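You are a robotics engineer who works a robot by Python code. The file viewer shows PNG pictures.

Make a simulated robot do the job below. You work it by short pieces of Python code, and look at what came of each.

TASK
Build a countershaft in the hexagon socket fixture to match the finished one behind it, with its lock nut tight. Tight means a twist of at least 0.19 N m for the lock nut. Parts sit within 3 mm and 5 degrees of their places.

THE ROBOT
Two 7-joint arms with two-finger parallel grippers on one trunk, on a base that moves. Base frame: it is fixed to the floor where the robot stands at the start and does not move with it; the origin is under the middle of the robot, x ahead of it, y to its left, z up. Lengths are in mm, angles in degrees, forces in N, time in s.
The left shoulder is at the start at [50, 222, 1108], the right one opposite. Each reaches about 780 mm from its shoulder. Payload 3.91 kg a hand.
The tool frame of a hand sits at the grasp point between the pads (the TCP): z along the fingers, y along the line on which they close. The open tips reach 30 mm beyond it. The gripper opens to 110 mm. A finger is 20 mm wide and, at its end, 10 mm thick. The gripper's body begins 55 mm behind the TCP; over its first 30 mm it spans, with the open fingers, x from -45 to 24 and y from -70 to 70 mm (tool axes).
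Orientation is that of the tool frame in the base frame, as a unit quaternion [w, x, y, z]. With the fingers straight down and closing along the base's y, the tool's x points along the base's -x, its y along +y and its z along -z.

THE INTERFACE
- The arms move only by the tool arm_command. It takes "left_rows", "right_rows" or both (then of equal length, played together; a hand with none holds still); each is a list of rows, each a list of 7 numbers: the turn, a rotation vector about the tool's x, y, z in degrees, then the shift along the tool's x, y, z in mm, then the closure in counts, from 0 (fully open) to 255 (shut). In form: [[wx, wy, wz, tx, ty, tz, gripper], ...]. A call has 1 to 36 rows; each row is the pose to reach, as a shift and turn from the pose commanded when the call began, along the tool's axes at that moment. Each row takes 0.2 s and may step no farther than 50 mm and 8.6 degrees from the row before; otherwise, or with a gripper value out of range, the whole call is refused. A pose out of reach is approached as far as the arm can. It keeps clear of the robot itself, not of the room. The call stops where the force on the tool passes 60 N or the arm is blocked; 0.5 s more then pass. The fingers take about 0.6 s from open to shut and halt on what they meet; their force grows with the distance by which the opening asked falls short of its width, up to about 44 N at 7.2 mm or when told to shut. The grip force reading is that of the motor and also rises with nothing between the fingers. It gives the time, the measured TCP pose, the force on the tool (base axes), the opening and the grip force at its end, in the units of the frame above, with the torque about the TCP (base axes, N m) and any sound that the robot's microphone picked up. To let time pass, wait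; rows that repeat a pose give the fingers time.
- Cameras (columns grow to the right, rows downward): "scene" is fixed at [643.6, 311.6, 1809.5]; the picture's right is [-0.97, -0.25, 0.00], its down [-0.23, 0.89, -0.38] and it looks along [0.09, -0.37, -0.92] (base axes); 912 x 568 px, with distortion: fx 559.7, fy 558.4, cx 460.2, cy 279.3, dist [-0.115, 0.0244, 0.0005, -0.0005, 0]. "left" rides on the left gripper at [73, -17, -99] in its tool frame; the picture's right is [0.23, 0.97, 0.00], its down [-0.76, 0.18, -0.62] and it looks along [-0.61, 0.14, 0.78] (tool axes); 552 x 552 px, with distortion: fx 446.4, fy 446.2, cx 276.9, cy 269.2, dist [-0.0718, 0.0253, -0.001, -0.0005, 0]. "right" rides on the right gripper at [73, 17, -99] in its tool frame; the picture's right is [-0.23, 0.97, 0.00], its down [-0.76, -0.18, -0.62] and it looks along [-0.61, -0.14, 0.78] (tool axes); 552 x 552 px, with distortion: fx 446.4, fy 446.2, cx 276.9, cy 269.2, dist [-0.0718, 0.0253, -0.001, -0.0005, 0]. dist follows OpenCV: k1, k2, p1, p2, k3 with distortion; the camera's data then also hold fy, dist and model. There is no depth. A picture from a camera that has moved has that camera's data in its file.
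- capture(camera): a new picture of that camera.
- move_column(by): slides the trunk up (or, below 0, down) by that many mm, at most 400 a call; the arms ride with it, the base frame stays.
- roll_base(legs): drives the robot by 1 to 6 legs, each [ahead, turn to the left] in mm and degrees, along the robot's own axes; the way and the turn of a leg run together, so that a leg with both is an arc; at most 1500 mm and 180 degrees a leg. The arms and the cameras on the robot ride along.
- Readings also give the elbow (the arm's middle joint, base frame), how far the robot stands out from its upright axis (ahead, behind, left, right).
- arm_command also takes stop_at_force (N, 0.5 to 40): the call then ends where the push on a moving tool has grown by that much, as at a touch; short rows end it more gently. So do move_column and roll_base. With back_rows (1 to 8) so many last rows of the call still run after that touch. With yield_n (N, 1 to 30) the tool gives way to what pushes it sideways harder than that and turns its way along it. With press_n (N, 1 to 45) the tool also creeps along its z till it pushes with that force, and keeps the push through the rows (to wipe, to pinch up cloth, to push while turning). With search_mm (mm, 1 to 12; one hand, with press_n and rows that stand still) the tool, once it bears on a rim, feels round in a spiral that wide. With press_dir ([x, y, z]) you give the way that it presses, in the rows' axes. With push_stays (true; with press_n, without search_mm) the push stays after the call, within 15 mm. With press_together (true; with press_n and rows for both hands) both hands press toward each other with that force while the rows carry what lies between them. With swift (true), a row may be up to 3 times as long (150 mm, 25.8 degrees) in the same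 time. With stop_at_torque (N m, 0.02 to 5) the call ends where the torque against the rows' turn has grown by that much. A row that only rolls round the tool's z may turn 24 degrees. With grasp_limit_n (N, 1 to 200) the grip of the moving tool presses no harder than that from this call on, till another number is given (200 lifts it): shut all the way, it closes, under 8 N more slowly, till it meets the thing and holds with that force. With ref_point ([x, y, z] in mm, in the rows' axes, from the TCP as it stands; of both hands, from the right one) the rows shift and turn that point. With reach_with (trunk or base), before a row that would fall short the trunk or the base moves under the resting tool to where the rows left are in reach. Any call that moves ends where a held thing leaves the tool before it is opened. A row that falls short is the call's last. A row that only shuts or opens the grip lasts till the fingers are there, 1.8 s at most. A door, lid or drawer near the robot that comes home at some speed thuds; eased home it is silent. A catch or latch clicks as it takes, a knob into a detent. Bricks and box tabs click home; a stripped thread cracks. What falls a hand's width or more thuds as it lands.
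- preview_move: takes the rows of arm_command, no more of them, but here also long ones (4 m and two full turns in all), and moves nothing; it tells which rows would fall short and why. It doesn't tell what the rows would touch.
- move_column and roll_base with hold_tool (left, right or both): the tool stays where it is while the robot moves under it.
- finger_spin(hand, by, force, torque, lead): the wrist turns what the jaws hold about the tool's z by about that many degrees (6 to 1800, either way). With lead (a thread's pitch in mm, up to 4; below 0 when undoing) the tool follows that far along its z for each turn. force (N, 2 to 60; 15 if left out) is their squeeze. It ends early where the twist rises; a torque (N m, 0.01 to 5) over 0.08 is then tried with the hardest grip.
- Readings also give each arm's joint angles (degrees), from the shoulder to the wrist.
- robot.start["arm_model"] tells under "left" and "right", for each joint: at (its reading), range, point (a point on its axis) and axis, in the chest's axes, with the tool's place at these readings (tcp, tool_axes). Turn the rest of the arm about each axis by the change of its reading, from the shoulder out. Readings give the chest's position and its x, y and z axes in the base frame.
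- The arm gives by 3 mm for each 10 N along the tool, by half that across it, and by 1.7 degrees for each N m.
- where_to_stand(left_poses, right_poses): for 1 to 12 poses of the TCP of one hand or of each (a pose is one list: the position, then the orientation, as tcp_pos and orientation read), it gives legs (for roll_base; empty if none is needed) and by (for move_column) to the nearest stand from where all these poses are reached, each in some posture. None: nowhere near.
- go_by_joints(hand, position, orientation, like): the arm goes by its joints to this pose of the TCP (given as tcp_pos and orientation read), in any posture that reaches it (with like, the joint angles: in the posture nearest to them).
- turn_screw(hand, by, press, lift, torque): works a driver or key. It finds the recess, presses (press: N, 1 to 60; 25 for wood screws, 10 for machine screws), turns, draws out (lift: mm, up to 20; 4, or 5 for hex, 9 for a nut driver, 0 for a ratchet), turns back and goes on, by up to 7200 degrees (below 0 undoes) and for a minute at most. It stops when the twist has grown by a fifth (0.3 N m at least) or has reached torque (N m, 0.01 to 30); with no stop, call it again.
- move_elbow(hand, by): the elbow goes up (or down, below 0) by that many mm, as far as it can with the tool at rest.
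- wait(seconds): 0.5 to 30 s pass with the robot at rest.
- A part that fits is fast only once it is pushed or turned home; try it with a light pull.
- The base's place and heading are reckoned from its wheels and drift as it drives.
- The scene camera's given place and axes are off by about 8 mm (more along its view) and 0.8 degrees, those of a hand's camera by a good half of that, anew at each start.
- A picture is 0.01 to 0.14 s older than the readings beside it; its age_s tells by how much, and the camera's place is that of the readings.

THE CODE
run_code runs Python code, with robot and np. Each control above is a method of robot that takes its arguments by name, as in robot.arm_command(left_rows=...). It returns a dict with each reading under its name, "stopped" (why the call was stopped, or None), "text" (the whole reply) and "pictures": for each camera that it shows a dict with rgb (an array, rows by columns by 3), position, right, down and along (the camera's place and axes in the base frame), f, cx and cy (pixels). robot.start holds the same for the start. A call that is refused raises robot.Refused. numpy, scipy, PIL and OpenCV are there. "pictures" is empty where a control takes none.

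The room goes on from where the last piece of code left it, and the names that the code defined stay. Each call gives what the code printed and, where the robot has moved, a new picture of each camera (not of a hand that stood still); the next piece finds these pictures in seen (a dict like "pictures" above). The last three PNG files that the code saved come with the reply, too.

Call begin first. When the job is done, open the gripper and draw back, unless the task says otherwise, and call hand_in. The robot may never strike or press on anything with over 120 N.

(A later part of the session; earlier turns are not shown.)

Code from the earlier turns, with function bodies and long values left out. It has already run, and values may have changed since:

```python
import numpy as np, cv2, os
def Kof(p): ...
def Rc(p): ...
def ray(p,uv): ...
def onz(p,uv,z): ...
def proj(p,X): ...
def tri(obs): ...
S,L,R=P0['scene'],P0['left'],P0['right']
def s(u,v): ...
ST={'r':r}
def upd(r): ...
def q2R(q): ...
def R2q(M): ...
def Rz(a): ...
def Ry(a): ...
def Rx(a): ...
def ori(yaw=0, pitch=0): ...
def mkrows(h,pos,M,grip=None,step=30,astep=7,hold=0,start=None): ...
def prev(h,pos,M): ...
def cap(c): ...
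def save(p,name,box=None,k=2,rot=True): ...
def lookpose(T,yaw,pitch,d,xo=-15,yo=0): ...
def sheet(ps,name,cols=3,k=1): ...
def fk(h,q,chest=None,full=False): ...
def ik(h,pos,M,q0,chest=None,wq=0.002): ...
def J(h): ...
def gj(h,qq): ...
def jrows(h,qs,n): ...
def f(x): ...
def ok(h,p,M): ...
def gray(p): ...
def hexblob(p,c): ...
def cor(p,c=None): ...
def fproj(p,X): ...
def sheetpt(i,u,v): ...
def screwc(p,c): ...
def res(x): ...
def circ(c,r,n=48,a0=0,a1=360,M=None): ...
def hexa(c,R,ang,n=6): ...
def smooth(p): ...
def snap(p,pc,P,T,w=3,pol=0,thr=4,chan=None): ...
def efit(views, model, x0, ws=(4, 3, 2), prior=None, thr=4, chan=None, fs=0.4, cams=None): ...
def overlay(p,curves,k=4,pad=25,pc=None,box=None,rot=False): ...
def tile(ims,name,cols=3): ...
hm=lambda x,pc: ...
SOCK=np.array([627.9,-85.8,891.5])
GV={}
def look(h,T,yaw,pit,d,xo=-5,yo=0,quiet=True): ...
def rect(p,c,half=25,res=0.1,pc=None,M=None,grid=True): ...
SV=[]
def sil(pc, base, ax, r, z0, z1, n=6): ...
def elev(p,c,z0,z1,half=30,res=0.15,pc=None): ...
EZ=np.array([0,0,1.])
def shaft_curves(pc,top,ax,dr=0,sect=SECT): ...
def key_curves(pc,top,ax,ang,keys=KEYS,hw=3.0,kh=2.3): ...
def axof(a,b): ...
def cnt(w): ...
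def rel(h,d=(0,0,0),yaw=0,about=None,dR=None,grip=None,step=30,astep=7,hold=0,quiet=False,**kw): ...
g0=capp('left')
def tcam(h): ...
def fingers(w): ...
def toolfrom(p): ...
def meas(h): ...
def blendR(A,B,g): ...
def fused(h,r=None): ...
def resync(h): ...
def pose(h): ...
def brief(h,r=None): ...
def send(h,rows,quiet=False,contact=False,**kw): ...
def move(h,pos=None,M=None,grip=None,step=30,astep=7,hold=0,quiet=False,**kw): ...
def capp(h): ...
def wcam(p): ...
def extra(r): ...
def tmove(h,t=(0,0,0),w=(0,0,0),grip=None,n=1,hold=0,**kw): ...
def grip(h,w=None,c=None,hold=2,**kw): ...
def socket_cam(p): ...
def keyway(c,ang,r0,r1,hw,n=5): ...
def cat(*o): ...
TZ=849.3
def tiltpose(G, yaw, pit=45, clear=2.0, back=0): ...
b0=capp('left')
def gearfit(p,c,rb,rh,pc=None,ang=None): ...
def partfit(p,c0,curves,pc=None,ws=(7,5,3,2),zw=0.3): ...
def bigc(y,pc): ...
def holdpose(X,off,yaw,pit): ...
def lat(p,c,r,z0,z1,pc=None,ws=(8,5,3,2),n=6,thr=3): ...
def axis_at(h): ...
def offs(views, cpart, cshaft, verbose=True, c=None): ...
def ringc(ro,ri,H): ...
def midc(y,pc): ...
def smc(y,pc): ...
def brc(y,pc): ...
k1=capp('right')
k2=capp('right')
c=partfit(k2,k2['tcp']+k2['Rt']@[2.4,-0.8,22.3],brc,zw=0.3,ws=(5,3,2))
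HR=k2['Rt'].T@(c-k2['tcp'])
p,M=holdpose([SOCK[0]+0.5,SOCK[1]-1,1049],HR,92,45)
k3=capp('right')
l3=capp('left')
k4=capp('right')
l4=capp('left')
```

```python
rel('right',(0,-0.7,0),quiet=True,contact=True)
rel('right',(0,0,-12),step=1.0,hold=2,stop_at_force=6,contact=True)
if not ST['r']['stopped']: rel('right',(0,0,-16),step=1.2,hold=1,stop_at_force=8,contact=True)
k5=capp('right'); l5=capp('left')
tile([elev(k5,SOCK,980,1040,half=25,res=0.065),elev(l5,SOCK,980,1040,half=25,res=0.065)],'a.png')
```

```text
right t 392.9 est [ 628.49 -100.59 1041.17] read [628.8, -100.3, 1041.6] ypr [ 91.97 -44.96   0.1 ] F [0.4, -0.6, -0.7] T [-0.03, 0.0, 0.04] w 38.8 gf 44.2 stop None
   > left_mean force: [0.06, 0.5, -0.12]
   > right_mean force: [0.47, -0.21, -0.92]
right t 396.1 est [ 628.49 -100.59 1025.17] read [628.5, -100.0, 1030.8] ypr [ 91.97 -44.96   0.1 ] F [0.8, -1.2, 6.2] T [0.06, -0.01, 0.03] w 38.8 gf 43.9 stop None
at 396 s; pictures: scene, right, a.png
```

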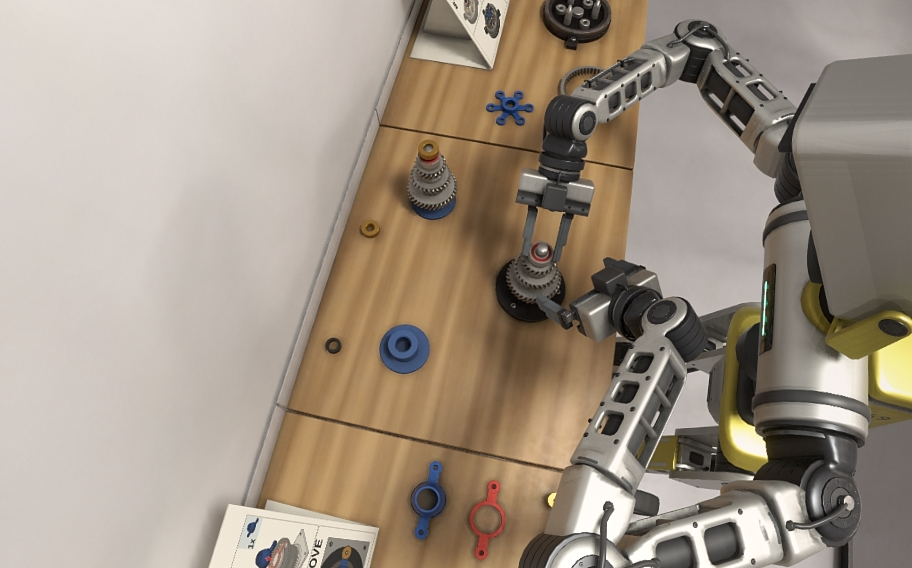

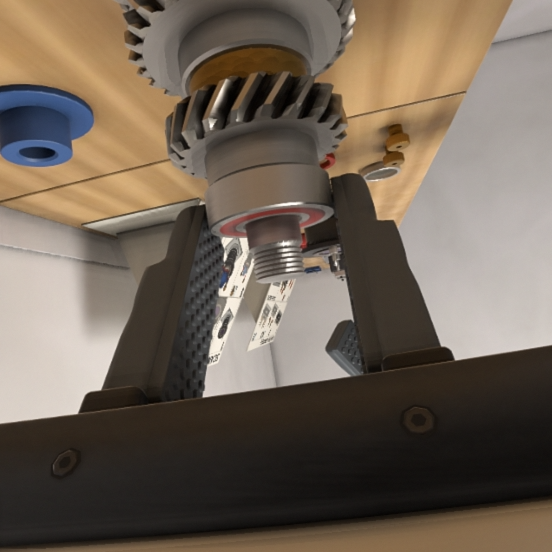

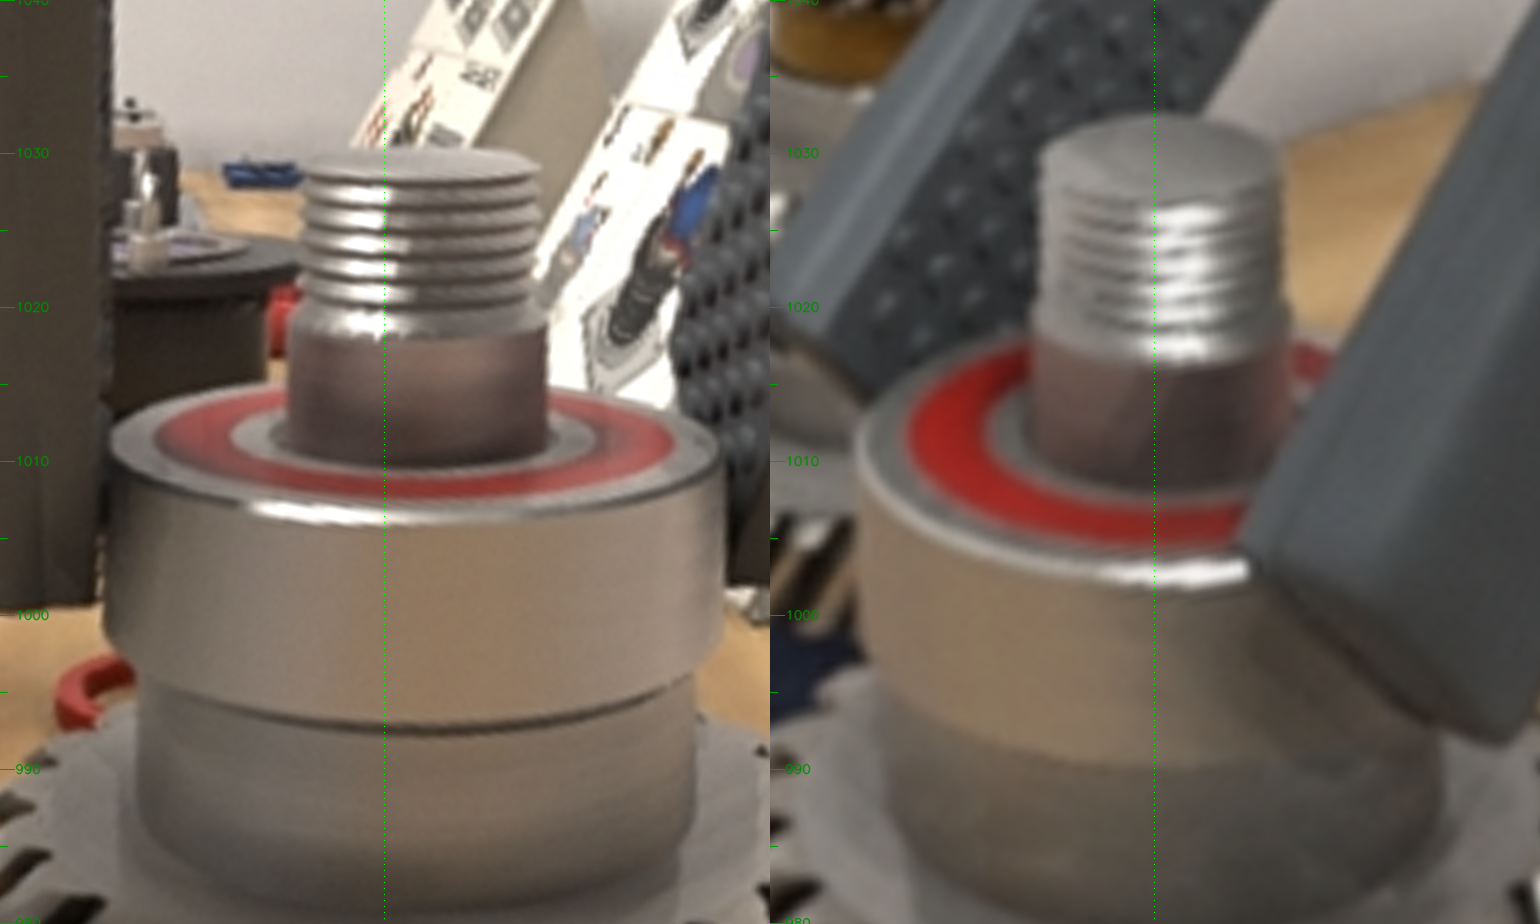

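```python
rel('right',(0,0,4),contact=True,hold=1)
grip('right',w=64,hold=3)
tmove('right',(0,0,-60),n=5,quiet=True)
move('right',[620,-240,1110],ori(90,35),grip=0,quiet=True)
move('left',[660,80,1090],ori(-25,30),quiet=True)
# rough places of the far parts
NUT,e=tri([(cor(GV['big'][2]),(141,366)),(cor(GV['big2'][1]),(286,360)),(cor(b0),(340,168))]); print(NUT,e)
SP,e=tri([(cor(g0),(222,211)),(cor(SV[1]),(369,95)),(cor(GV['big'][1]),(133,392))]); print(SP,e)
print('bench back edge',onz(cor(b0),(450,178),TZ),onz(cor(b0),(200,190),TZ),onz(cor(SV[1]),(450,123),TZ))
for bx,hd,cz in ((230,0,1090),(260,-15,1110),(270,-15,1110),(270,-20,1110)):
    ch=(np.array([bx,0,cz]),Rz(hd)); print(bx,hd,cz)
    for G,yy,pit in (([*NUT[:2],TZ],-35,40),([*NUT[:2],TZ],-30,40),([*SP[:2],TZ],-15,30),([*SP[:2],TZ],-5,30),([628,-86,1040],-20,30),([628,-86,1040],-20,0)):
        p,M=tiltpose(G,yy,pit); q,e=ik('left',p,M,np.array([85,10,-95,60,-100,40,-150.]),chest=ch); print('  ',yy,pit,p,q,round(e,1))
```

```text
right t 396.6 est [ 628.49 -100.59 1029.17] read [628.6, -99.7, 1031.0] ypr [ 91.97 -44.96   0.1 ] F [0.9, -1.8, 1.3] T [0.03, -0.04, -0.01] w 38.8 gf 44.8 stop None
right t 397.8 est [ 628.51 -100.39 1029.53] read [628.6, -99.6, 1031.0] ypr [ 91.96 -44.94   0.11] F [0.4, 0.1, 0.2] T [-0.01, 0.03, -0.01] w 63.9 gf 0.2 stop None
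   > left_mean force: [-0.2, 0.08, -0.06]
   > right_mean force: [0.51, -0.46, 0.11]
[ 953.14 -128.23  861.02] [array([0.6, 0.9]), array([-1.7, -1.1]), array([1. , 0.5])]
[946.73 111.73 856.33] [array([-0.7,  0.5]), array([ 0. , -0.8]), array([0.5, 0.5])]
bench back edge [1001.96  -80.55  849.3 ] [1011.11 -283.74  849.3 ] [993.34 180.9  849.3 ]
230 0 1090
   -35 40 [ 943.62 -121.56  880.71] [  83.97  -18.05 -101.52   18.17  -89.88   36.33 -172.  ] 39.5
   -30 40 [ 943.07 -122.42  880.71] [  83.29  -21.32 -100.43   12.1   -89.74   37.3  -172.  ] 35.8
   -15 30 [940.61 113.37 882.28] [  86.9     6.01  -94.95   29.41  -92.02   55.1  -169.79] 0.0
   -5 30 [940.42 112.29 882.28] [  87.56    4.28  -97.58   29.62  -96.44   56.19 -155.57] 0.0
   -20 30 [ 622.04  -83.83 1072.98] [ 123.26    6.67  -92.87  101.76  -86.67   76.97 -102.53] 0.0
   -20 0 [ 637.4   -89.42 1072.  ] [ 121.59   -4.52  -98.29   69.37  -56.86   91.77 -127.93] 0.0
260 -15 1110
   -35 40 [ 943.62 -121.56  880.71] [  87.34   11.13 -105.     50.29 -100.75   39.45 -150.88] 0.0
   -30 40 [ 943.07 -122.42  880.71] [  87.08   10.18 -104.33   50.71 -106.72   42.03 -142.01] 0.0
   -15 30 [940.61 113.37 882.28] [  89.84   43.27 -102.24   74.18 -105.24   53.13 -141.52] 0.0
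   -5 30 [940.42 112.29 882.28] [  88.75   41.44 -100.38   74.34 -111.39   58.26 -128.39] 0.0
   -20 30 [ 622.04  -83.83 1072.98] [127.46  20.18 -97.54 119.68 -86.62  79.77 -85.49] 0.0
   -20 0 [ 637.4   -89.42 1072.  ] [ 124.58   15.67 -102.45   94.74  -57.06   85.82 -110.87] 0.0
270 -15 1110
   -35 40 [ 943.62 -121.56  880.71] [  87.93   12.71 -105.48   54.76 -103.76   39.85 -146.53] 0.0
   -30 40 [ 943.07 -122.42  880.71] [  87.46   11.74 -104.42   55.09 -109.61   42.86 -138.1 ] 0.0
   -15 30 [940.61 113.37 882.28] [  89.85   44.8  -102.04   77.61 -106.95   53.79 -139.26] 0.0
   -5 30 [940.42 112.29 882.28] [  88.75   42.9  -100.24   77.74 -112.77   59.06 -126.29] 0.0
   -20 30 [ 622.04  -83.83 1072.98] [128.25  19.51 -97.1  120.85 -85.87  79.85 -83.72] 0.0
   -20 0 [ 637.4   -89.42 1072.  ] [ 125.03   15.69 -101.95   96.51  -56.72   85.4  -109.16] 0.0
270 -20 1110
   -35 40 [ 943.62 -121.56  880.71] [  88.62   21.99 -105.42   63.59 -109.36   41.01 -139.8 ] 0.0
   -30 40 [ 943.07 -122.42  880.71] [  87.99   20.99 -104.17   63.88 -114.58   44.5  -131.98] 0.0
   -15 30 [940.61 113.37 882.28] [  89.35   53.73 -101.02   83.58 -109.5    54.88 -136.88] 0.0
   -5 30 [940.42 112.29 882.28] [  88.24   51.75  -99.34   83.78 -114.89   60.25 -124.  ] 0.0
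   -20 30 [ 622.04  -83.83 1072.98] [129.78  24.19 -98.41 124.53 -85.07  81.38 -80.68] 0.0
   -20 0 [ 637.4   -89.42 1072.  ] [ 125.97   21.78 -102.89  101.3   -57.14   85.66 -105.6 ] 0.0
at 402 s; pictures: scene, right, left
```

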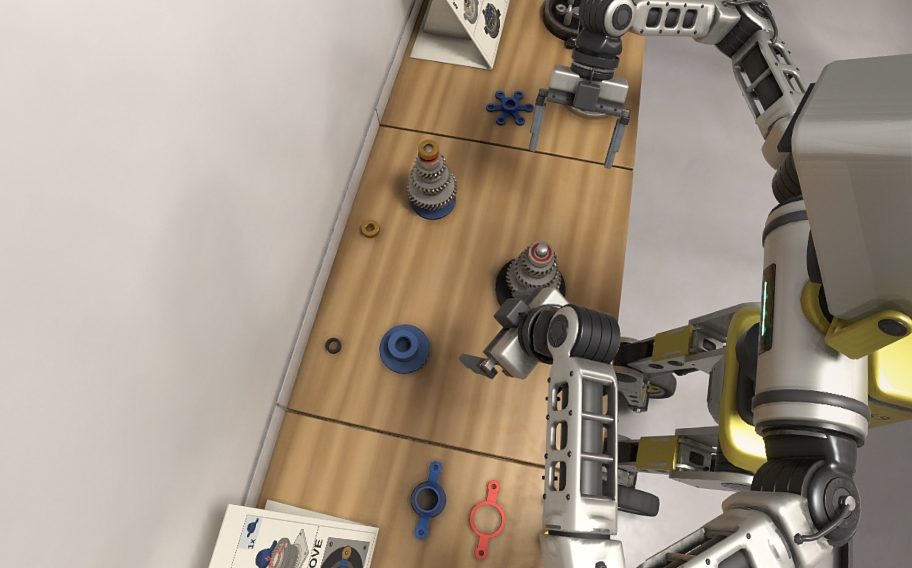

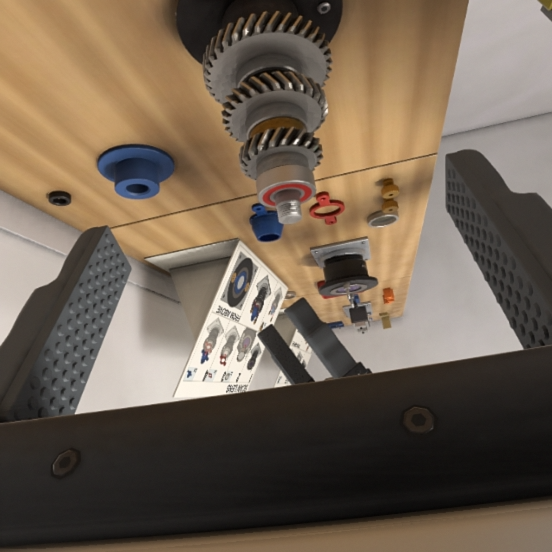

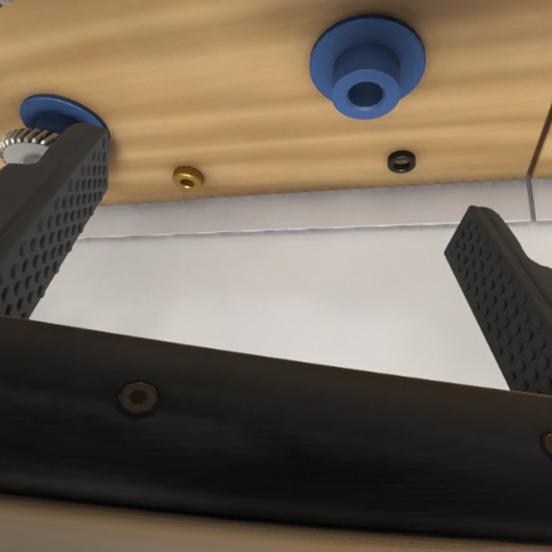

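```python
move('left',[640,150,1100],ori(-15,25),quiet=True)
r=upd(robot.roll_base(legs=[[30,0],[0,-15]])); extra(r); print(r['robot x, y, heading'],r['chest position'],r['stopped'])
resync('left');resync('right'); brief('left');brief('right')
```

```text
> stops so far: 1
   > stopped in leg 1: the robot was blocked (the scanner: something stands in the base's way); the commanded pose is now the measured one
[248.7, -4.0, -0.1] [250.6, 0.1, 1176.1] stopped in leg 1: the robot was blocked (the scanner: something stands in the base's way); the commanded pose is now the measured one
left t 405.7 est [ 663.    150.42 1098.76] read [662.1, 150.9, 1098.4] ypr [-15.13 -24.98   0.3 ] F [0.2, -0.4, -0.3] T [-0.01, 0.04, -0.04] w 110.1 gf 0.1 stop stopped in leg 1: the robot was blocked (the scanner: something stands in the base's way); the commanded pose is now the measured one
right t 405.7 est [ 642.17 -240.7  1108.65] read [641.9, -240.0, 1107.9] ypr [ 90.28 -35.17  -0.28] F [0.0, -0.5, -0.6] T [0.0, -0.03, 0.0] w 109.9 gf 0.1 stop stopped in leg 1: the robot was blocked (the scanner: something stands in the base's way); the commanded pose is now the measured one
at 406 s; pictures: scene, right, left
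```

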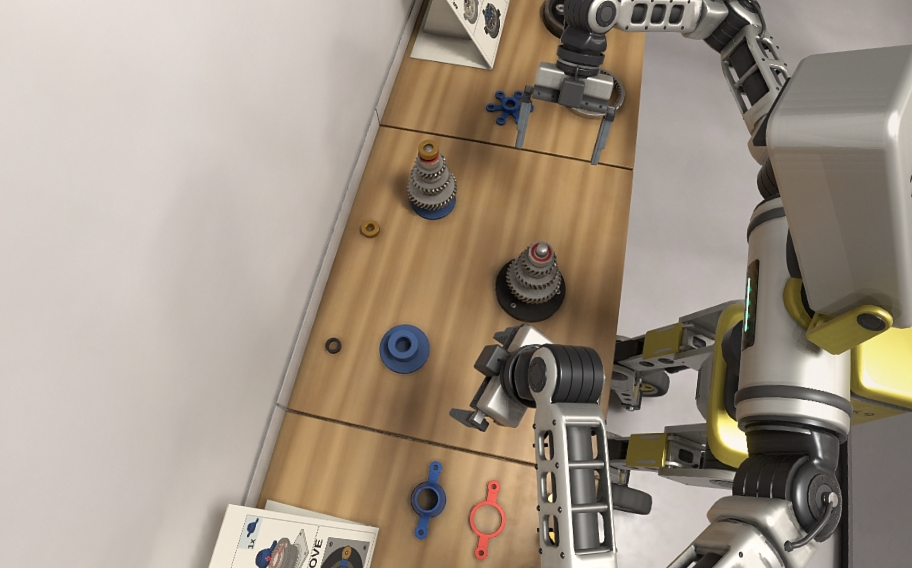

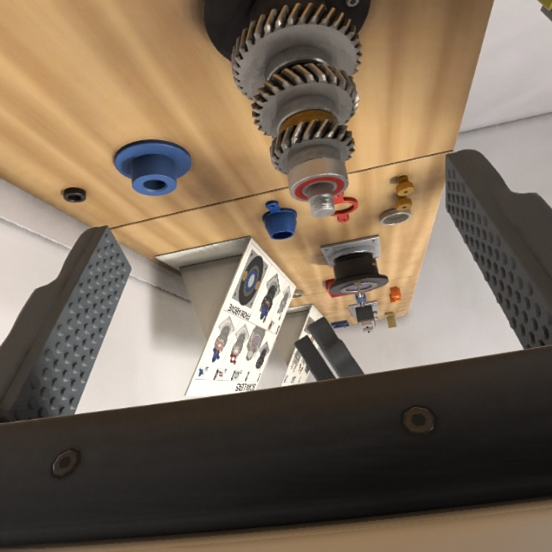

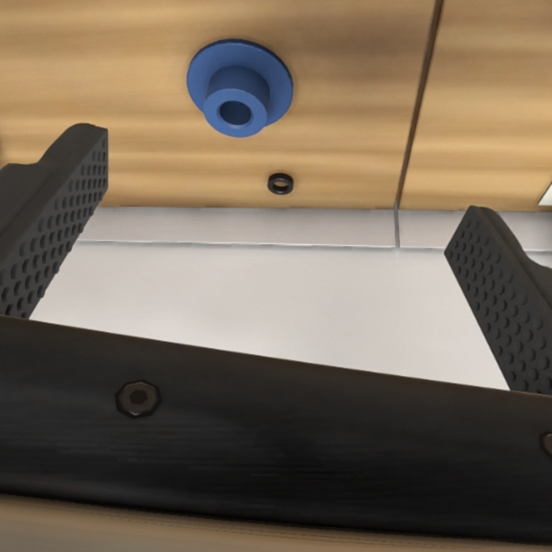

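```python
for bx,hd,cz in ((228,-20,1150),(228,-25,1150),(228,-30,1150)):
    ch=(np.array([bx,0,cz]),Rz(hd)); print(bx,hd,cz)
    for G,yy,pit in (([*NUT[:2],TZ],-35,40),([*SP[:2],TZ],-15,30),([628,-86,1040],-20,30)):
        p,M=tiltpose(G,yy,pit); q,e=ik('left',p,M,np.array([85,10,-95,60,-100,40,-150.]),chest=ch); print('  ',yy,pit,p,q,round(e,1))
r=upd(robot.roll_base(legs=[[-22,0],[0,-22]])); extra(r); print(r['robot x, y, heading'],r['chest position'],r['stopped'])
resync('left');resync('right'); brief('left');brief('right')
```

```text
228 -20 1150
   -35 40 [ 943.62 -121.56  880.71] [  82.05   13.27 -104.18   40.63  -96.59   35.16 -159.2 ] 0.0
   -15 30 [940.61 113.37 882.28] [  85.25   45.72 -103.09   66.68 -103.68   47.4  -145.41] 0.0
   -20 30 [ 622.04  -83.83 1072.98] [ 120.73   27.03 -101.53  122.72  -95.55   80.25  -83.91] 0.0
228 -25 1150
   -35 40 [ 943.62 -121.56  880.71] [  83.86   23.69 -106.45   51.96 -102.9    34.75 -149.22] 0.0
   -15 30 [940.61 113.37 882.28] [  84.84   54.93 -102.35   73.08 -106.57   47.84 -142.4 ] 0.0
   -20 30 [ 622.04  -83.83 1072.98] [ 122.31   32.53 -102.89  126.85  -95.18   82.    -81.11] 0.0
228 -30 1150
   -35 40 [ 943.62 -121.56  880.71] [  84.41   33.4  -106.34   60.84 -109.2    35.5  -142.12] 0.0
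   -15 30 [940.61 113.37 882.28] [  83.73   63.96 -100.98   78.58 -108.88   48.23 -140.38] 0.0
   -20 30 [ 622.04  -83.83 1072.98] [ 124.12   38.18 -104.32  130.96  -94.68   83.96  -78.54] 0.0
   > stops so far: 1
[230.1, -0.5, -22.4] [229.3, -0.2, 1175.3] None
left t 407.9 est [ 666.98  -16.2  1097.82] read [666.5, -15.5, 1098.7] ypr [-37.27 -25.     0.29] F [-0.3, -0.4, 0.4] T [-0.02, 0.0, -0.02] w 110.1 gf 0.0 stop None
right t 407.9 est [ 500.57 -369.73 1107.87] read [500.1, -369.2, 1108.9] ypr [ 68.15 -35.26  -0.22] F [0.1, -0.1, 0.8] T [0.05, 0.04, 0.0] w 109.9 gf 0.1 stop None
at 408 s; pictures: scene, right, left
```

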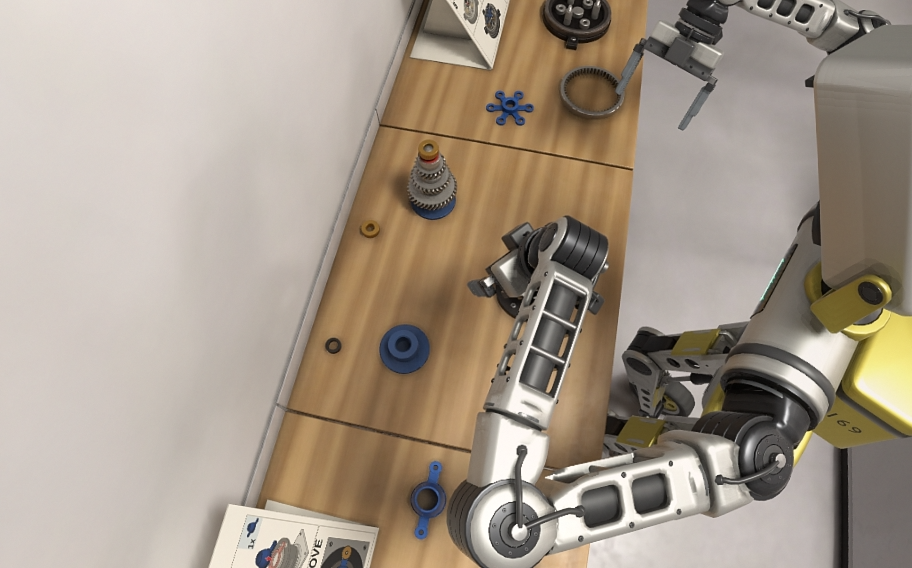

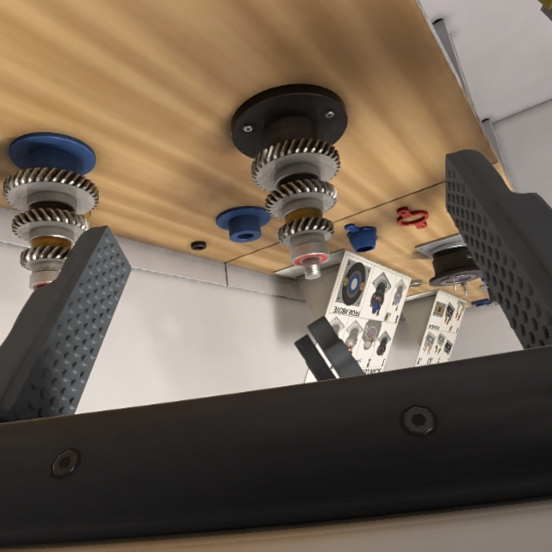

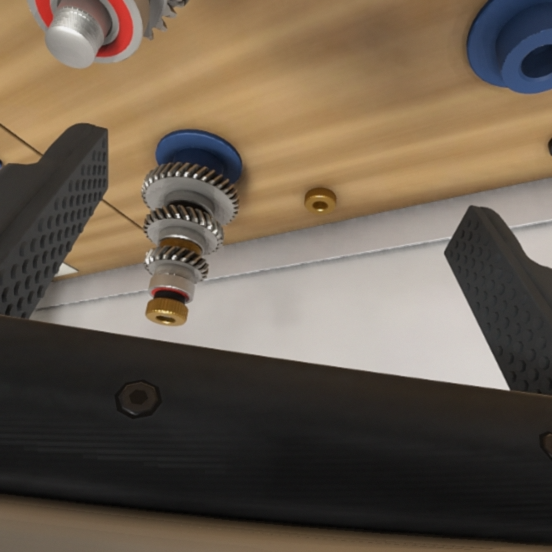

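```python
print('card',onz(S,(379,527),TZ+12),onz(S,(268,500),TZ+12),[onz(S,(228,505),z) for z in (1000,1050,1100)])
for G,yy,pit in (([*SP[:2],TZ],-10,30),([*SP[:2],TZ+60],-10,30)):
    p,M=tiltpose(G,yy,pit); q,e=ik('left',p,M,J('left')); P_,M_,pts=fk('left',q,full=True); print(q,pts[3],pts[5])
move('left',[780,70,1060],ori(-15,25),quiet=True)
GV['sp']=[look('left',[946.7,111.7,859],-10,25,85,xo=-15)]
print(J('left'),ST['r']['left_elbow'])
p=GV['sp'][0]
y=efit([p],lambda y,pc: cat(circ([y[0],y[1],TZ+10],y[2]),circ([y[0],y[1],TZ+10],y[3])),[946,111.7,13.3,9],ws=(9,6,4,3,2)); print(y,efit.med)
tile([overlay(p,[circ([y[0],y[1],TZ+10],y[2])[0],circ([y[0],y[1],TZ+10],y[3])[0]],k=6)],'a.png')
```

```text
card [760.37 373.08 861.3 ] [946.61 381.74 861.3 ] [array([ 954.61,  393.5 , 1000.  ]), array([ 935.4 ,  388.44, 1050.  ]), array([ 916.19,  383.38, 1100.  ])]
[  81.94   48.03 -102.57   68.29 -109.9    46.98 -135.63] [ 633.59  299.56 1141.12] [ 846.89  129.36 1046.8 ]
[  88.61   50.65 -101.39   72.72 -107.35   54.03 -137.4 ] [ 630.59  311.05 1166.5 ] [ 846.89  129.37 1106.8 ]
[  89.8   55.4 -103.9   82.1 -106.5   57.2 -133.8] [619.4, 332.3, 1169.4]
[945.39 112.78  11.52  11.51] 0.4535002943078338
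at 411 s; pictures: scene, left, a.png
```

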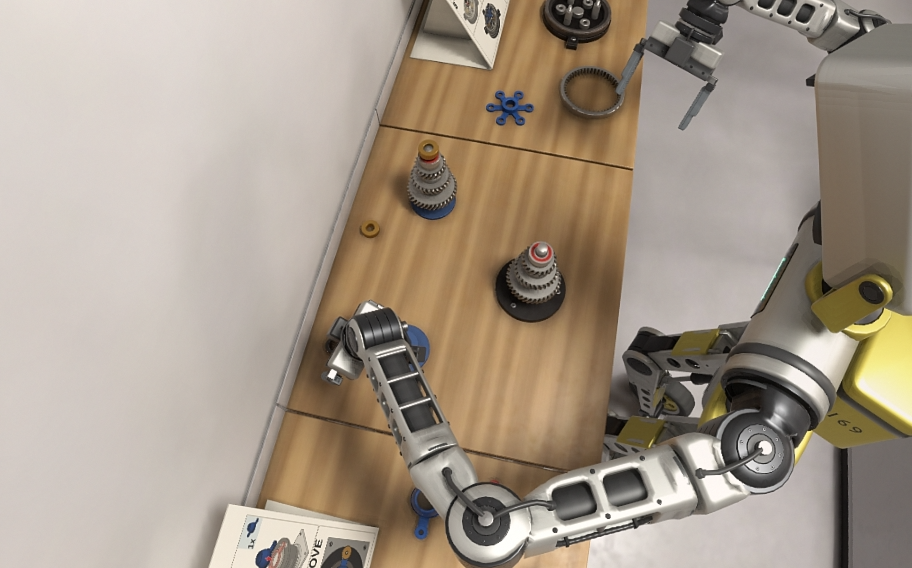

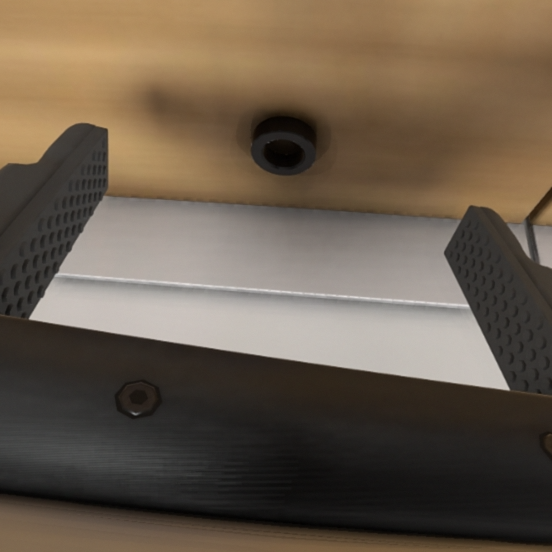

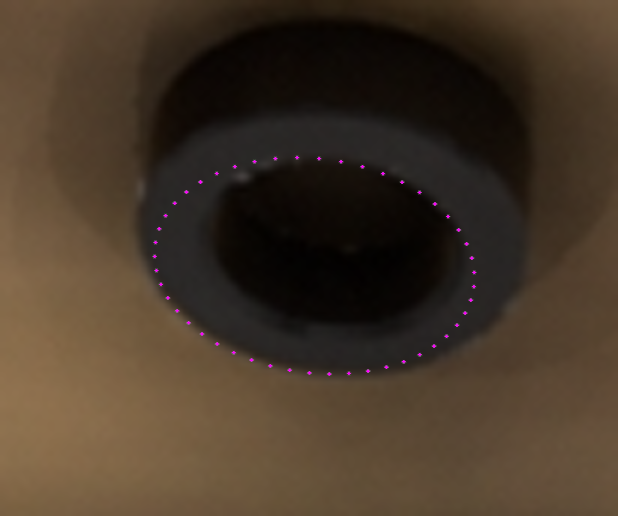

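```python
p=GV['sp'][0]; c0=onz(cor(p),(283.7,151.3),TZ+10)
y=efit([p],lambda y,pc: cat(circ([y[0],y[1],TZ+10],y[2]),circ([y[0],y[1],TZ+10],y[3])),[*c0[:2],13.8,9],ws=(3,2,2),thr=2); print(c0,y,efit.med)
print('edge',onz(cor(p),(280,208),TZ))
SPG=np.r_[y[:2],TZ]
p,M=tiltpose(SPG,-10,30,back=0.5)
if ok('left',p+[0,0,25],M): move('left',p+[0,0,25],M,grip=cnt(48),hold=2,quiet=True,step=15)
if ok('left',p,M):
    move('left',p+[0,0,6],M,step=8,hold=1,stop_at_force=4,quiet=True)
    if not ST['r']['stopped']:
        r=rel('left',(0,0,-12),step=1.0,stop_at_force=2.5)
        rel('left',(0,0,1.0),hold=3)
m1=capp('left')
spc=lambda y,pc: cat(circ(y,13.6,48),sil(pc,y,EZ,14,-8,-2,6),circ(y-[0,0,10],14,24,110,230))
c=partfit(m1,SPG+[0,0,10],spc,ws=(8,5,3,2)); print(c,efit.med, m1['Rt'].T@(c-m1['tcp']))
print('corner',m1['tcp']+m1['Rt']@[10,0,30])
tile([overlay(m1,[spc(c,wcam(m1))[0]]+[m1['tcp']+f_@m1['Rt'].T for f_ in fingers(50)],k=4,pc=wcam(m1))],'a.png')
```

```text
[941.11 114.28 859.3 ] [942.58 113.96  13.9    8.58] 0.33956427819375284
edge [997.87 113.49 849.3 ]
left t 416.3 est [934.9 116.8 880.8] read [934.9, 116.8, 880.8] ypr [-10.02 -29.87   0.18] F [-0.6, 0.6, 0.5] T [-0.04, 0.02, -0.01] w 47.4 gf 0.0 stop stopped in row 10 (left hand): the force on the tool changed by as much as was asked; the commanded pose now lies on the row's line, as far along as the tool got
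   > stops so far: 1
   > stopped in row 10 (left hand): the force on the tool changed by as much as was asked; the commanded pose now lies on the row's line, as far along as the tool got
left t 417.1 est [935.6  116.05 881.8 ] read [936.3, 115.3, 881.8] ypr [-10.02 -29.87   0.18] F [-0.8, -0.7, -0.3] T [0.02, 0.0, -0.02] w 47.8 gf 0.1 stop None
   > left_mean force: [-0.08, -0.04, -0.04]
   > right_mean force: [-0.21, 0.11, -0.13]
   > stops so far: 1
[943.41 114.49 858.63] 0.2077662934225441 [ 4.64 -0.26 24.05]
corner [941.79 115.05 850.81]
at 417 s; pictures: scene, left, a.png
```

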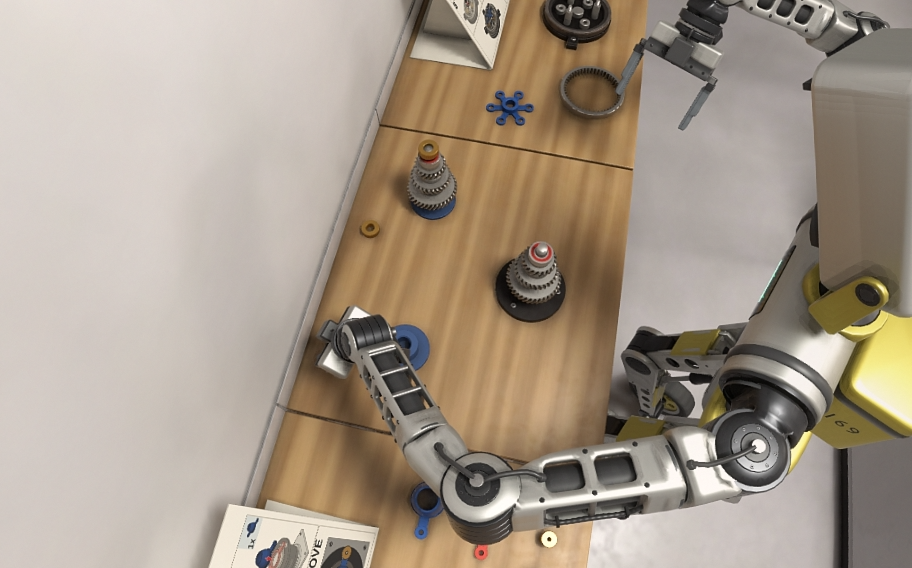

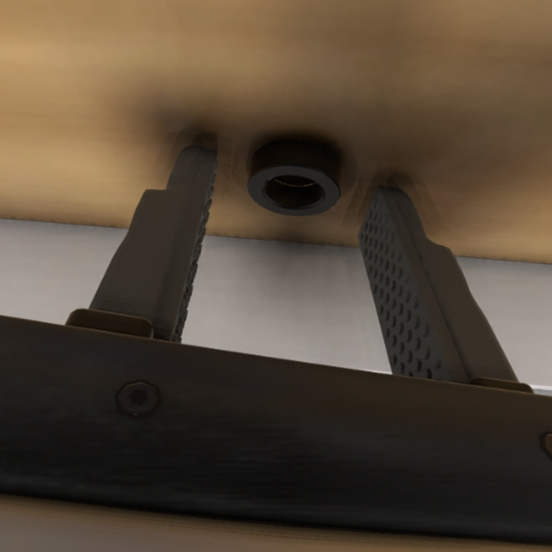

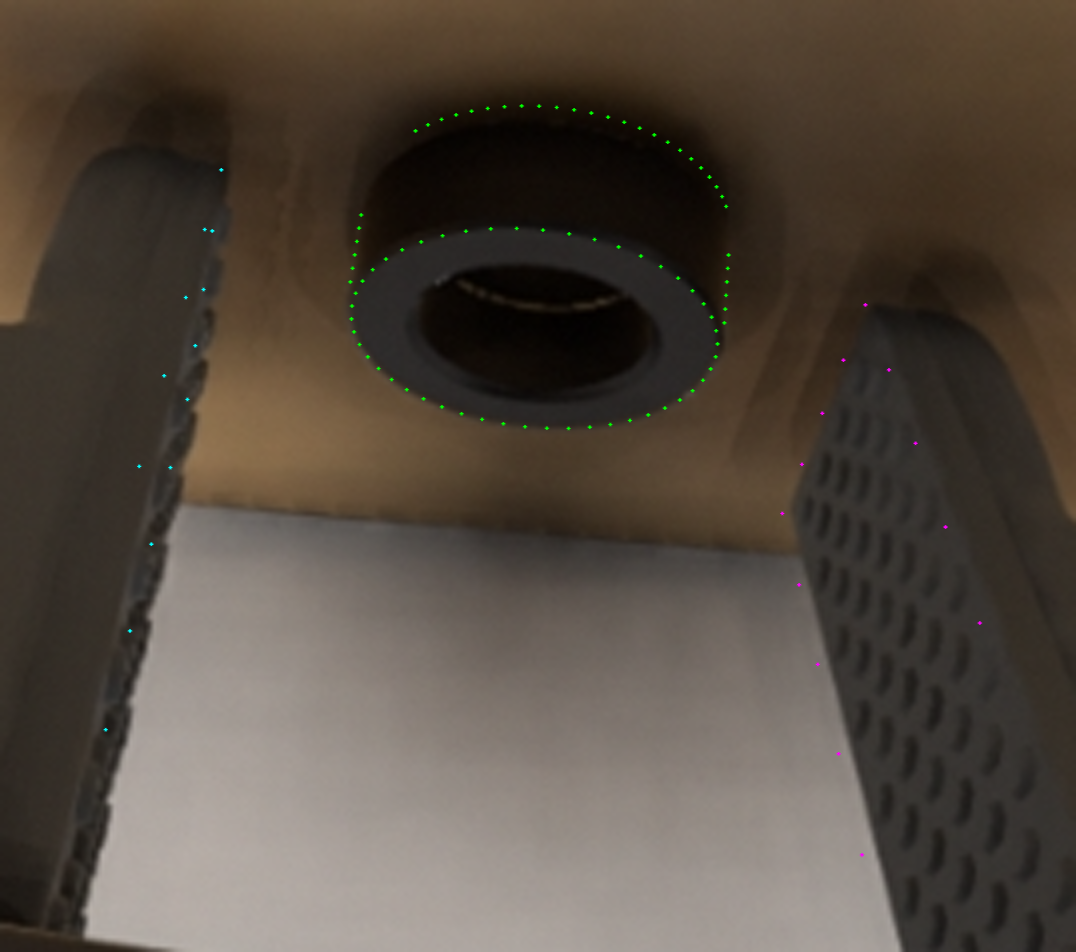

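```python
fw=np.array([np.cos(np.radians(-10)),np.sin(np.radians(-10)),0]); lf=np.array([-fw[1],fw[0],0])
rel('left',1.8*fw-0.7*lf,grip=cnt(36),hold=2,quiet=True)
grip('left',c=255,hold=3,contact=True)
rel('left',(-3,0,25),step=6,hold=2)
m2=capp('left')
spc=lambda y,pc: cat(circ(y,13.6,48),sil(pc,y,EZ,14,-7,-2,6))
c=partfit(m2,m2['tcp']+m2['Rt']@[6,0.4,23],spc,ws=(6,4,3,2)); HP=m2['Rt'].T@(c-m2['tcp']); print(efit.med,HP)
tile([overlay(m2,[spc(c,wcam(m2))[0]],k=5,pc=wcam(m2),pad=40)],'a.png')
```

```text
left t 419.0 est [937.57 115.17 881.87] read [938.2, 115.3, 881.9] ypr [-10.02 -29.87   0.18] F [0.7, -0.2, 0.3] T [-0.02, 0.0, -0.01] w 26.7 gf 44.2 stop None
   > left_mean force: [-0.13, 0.03, 0.22]
   > right_mean force: [0.19, -0.15, -0.05]
   > stops so far: 1
left t 420.5 est [934.23 115.3  906.8 ] read [933.2, 115.7, 906.6] ypr [-10.02 -29.87   0.18] F [0.7, -0.4, -0.2] T [-0.01, 0.02, -0.03] w 26.7 gf 44.0 stop None
   > left_mean force: [-0.02, 0.01, -0.39]
   > right_mean force: [0.0, -0.14, 0.17]
   > stops so far: 1
0.1775097977185715 [ 6.02  0.5  22.33]
at 421 s; pictures: scene, left, a.png
```

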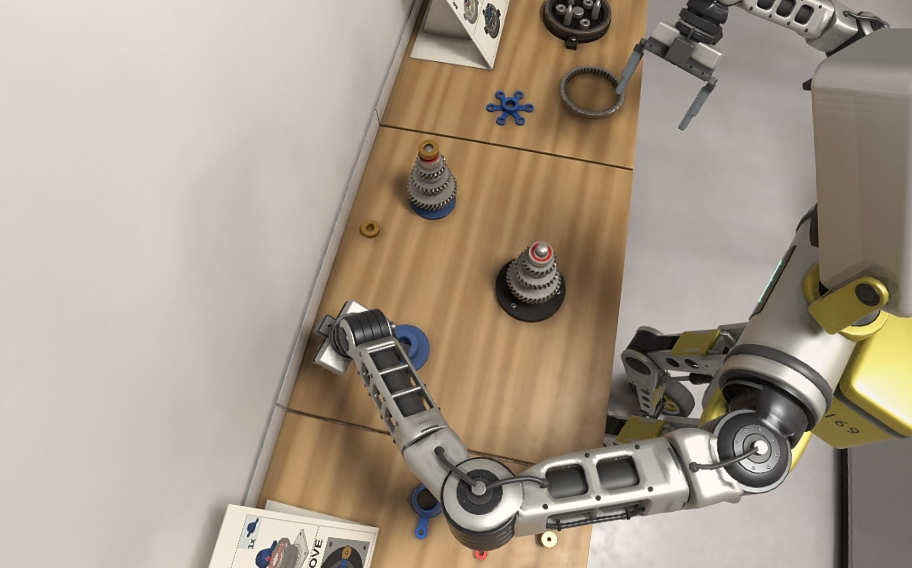

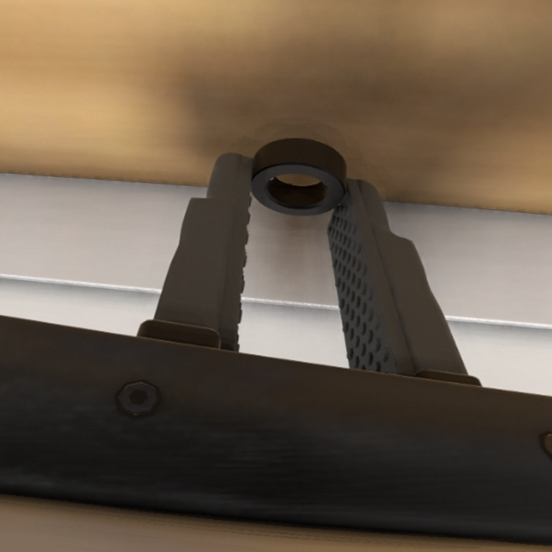

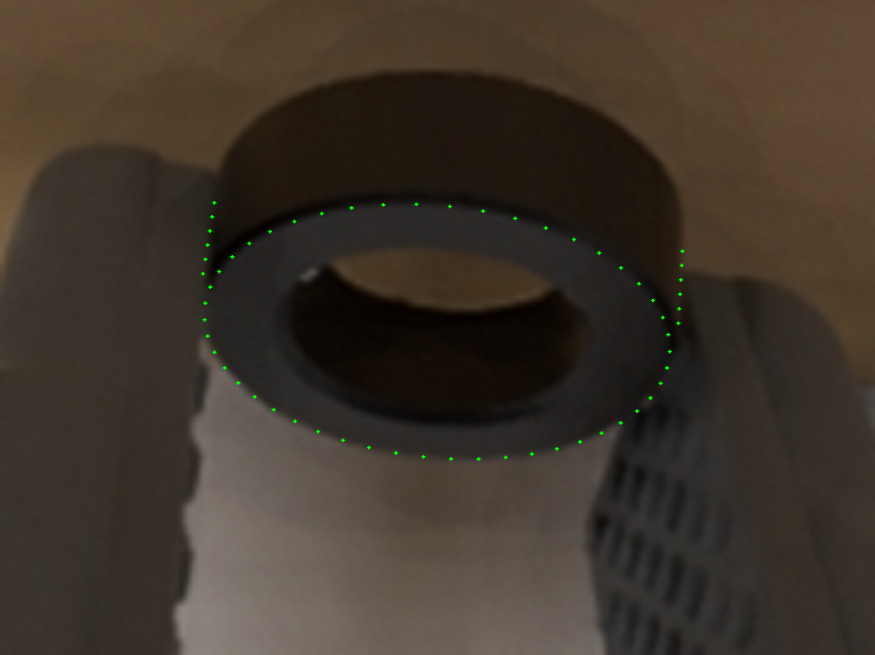

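```python
def extra(r):
    for l in r['text'].split('\n'):
        k=l.split(':')[0]
        if not any(k.endswith(x) for x in ['time_s','tcp_pos','orientation','contact_force','_torque','_width','grasp_force','joint angles','elbow','(down, up)','heading','stands out','chest position','chest axes',"tool's z of",'stops so far']): print('   >',l)
rel('left',(-30,0,70),step=15,quiet=True)
p,M=holdpose([760,20,1065],HP,-10,30)
if ok('left',p,M): move('left',p,M,step=25,quiet=True)
AX=np.array([625,-84.5,0])
p,M=holdpose([AX[0]-1.5,AX[1],1050],HP,-10,30)
if ok('left',p,M): move('left',p+[0,0,12],M,step=20,quiet=True); move('left',p,M,step=4,hold=3)
p,M=lookpose([AX[0],AX[1],1015],122,45,135,xo=-25); print(p)
if ok('right',p+[0,-40,0],M): move('right',p+[0,-40,0],M,quiet=True)
if ok('right',p,M): move('right',p,M,hold=2)
m3=capp('left'); rr3=capp('right')
tile([elev(m3,AX,990,1060,half=25,res=0.065),elev(rr3,AX,990,1060,half=25,res=0.065)],'a.png')
```

```text
left t 428.0 est [ 617.26  -84.28 1072.22] read [616.1, -85.6, 1071.7] ypr [ -9.98 -30.01  -0.06] F [0.2, 0.0, -0.2] T [0.03, 0.03, 0.04] w 26.7 gf 43.7 stop None
   > left_mean force: [0.1, 0.17, -0.45]
   > right_mean force: [-0.06, 0.02, 0.16]
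[ 684.95 -180.45 1092.78]
right t 431.1 est [ 684.87 -180.53 1092.75] read [684.7, -180.7, 1092.7] ypr [121.93 -45.02   0.02] F [1.0, -0.2, -1.0] T [-0.01, 0.0, -0.02] w 109.9 gf 0.1 stop None
   > left_mean force: [-0.51, 0.4, -0.27]
   > right_mean force: [-0.13, 0.19, -0.32]
at 431 s; pictures: scene, right, left, a.png
```

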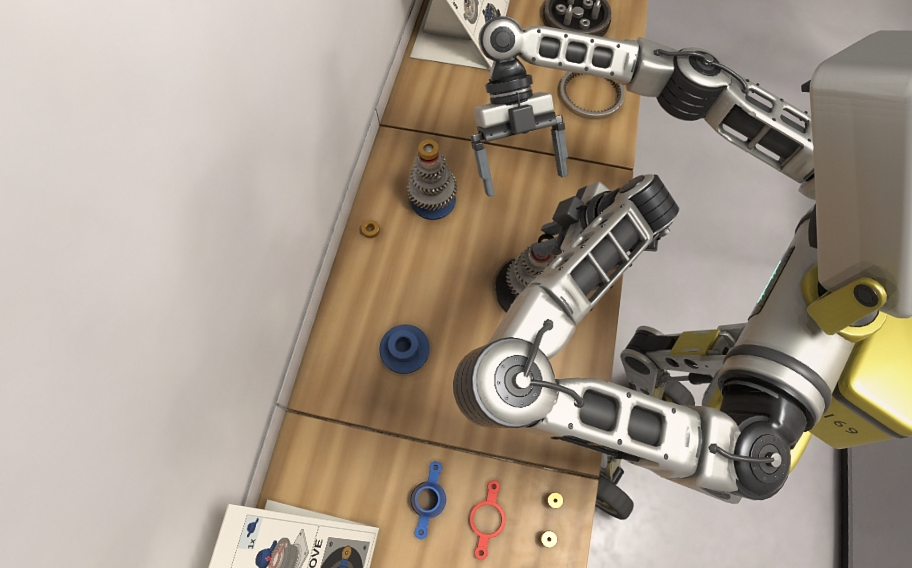

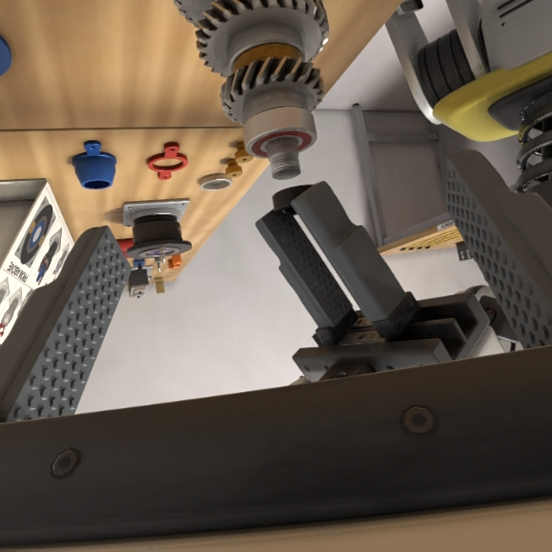

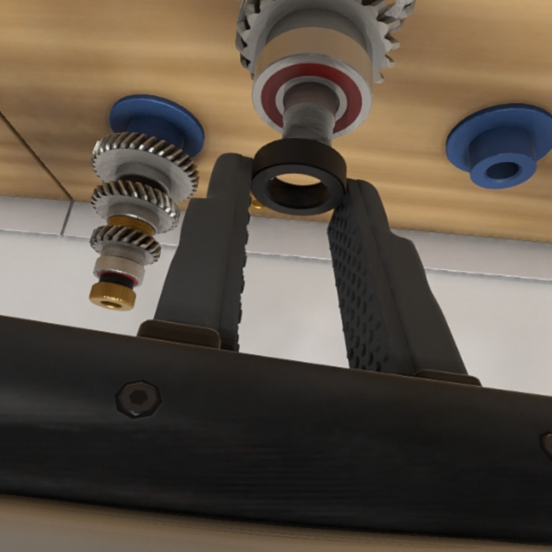

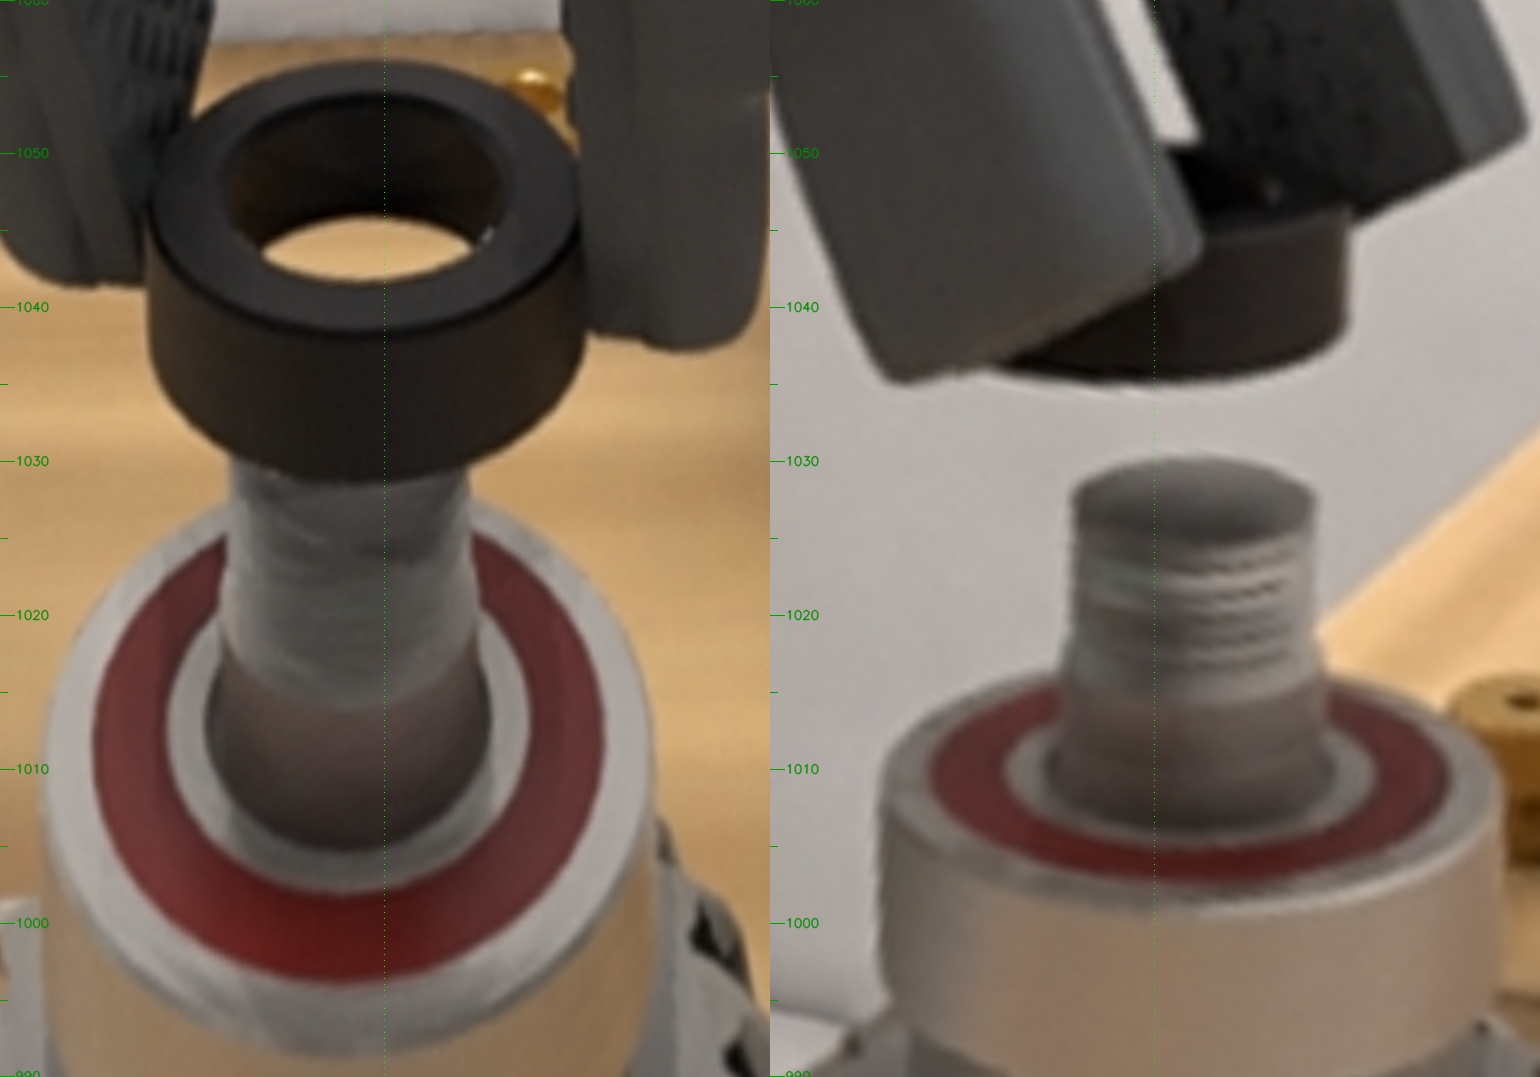

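```python
rel('left',(3.4,1.0,0),quiet=True)
rel('left',(0,0,-7),step=2,hold=3,stop_at_force=3)
AX=np.array([626.8,-82.2,0])
m4=capp('left'); rr4=capp('right')
tile([elev(m4,AX,995,1055,half=22,res=0.06),elev(rr4,AX,995,1055,half=22,res=0.06)],'a.png')
```

```text
left t 433.2 est [ 620.79  -83.21 1065.28] read [620.3, -82.8, 1065.8] ypr [ -9.9  -30.04  -0.12] F [0.5, 0.5, -0.2] T [0.01, -0.03, -0.02] w 26.7 gf 43.9 stop None
   > left_mean force: [0.13, 0.1, -0.17]
   > right_mean force: [-0.06, 0.11, 0.27]
at 433 s; pictures: scene, left, a.png
```

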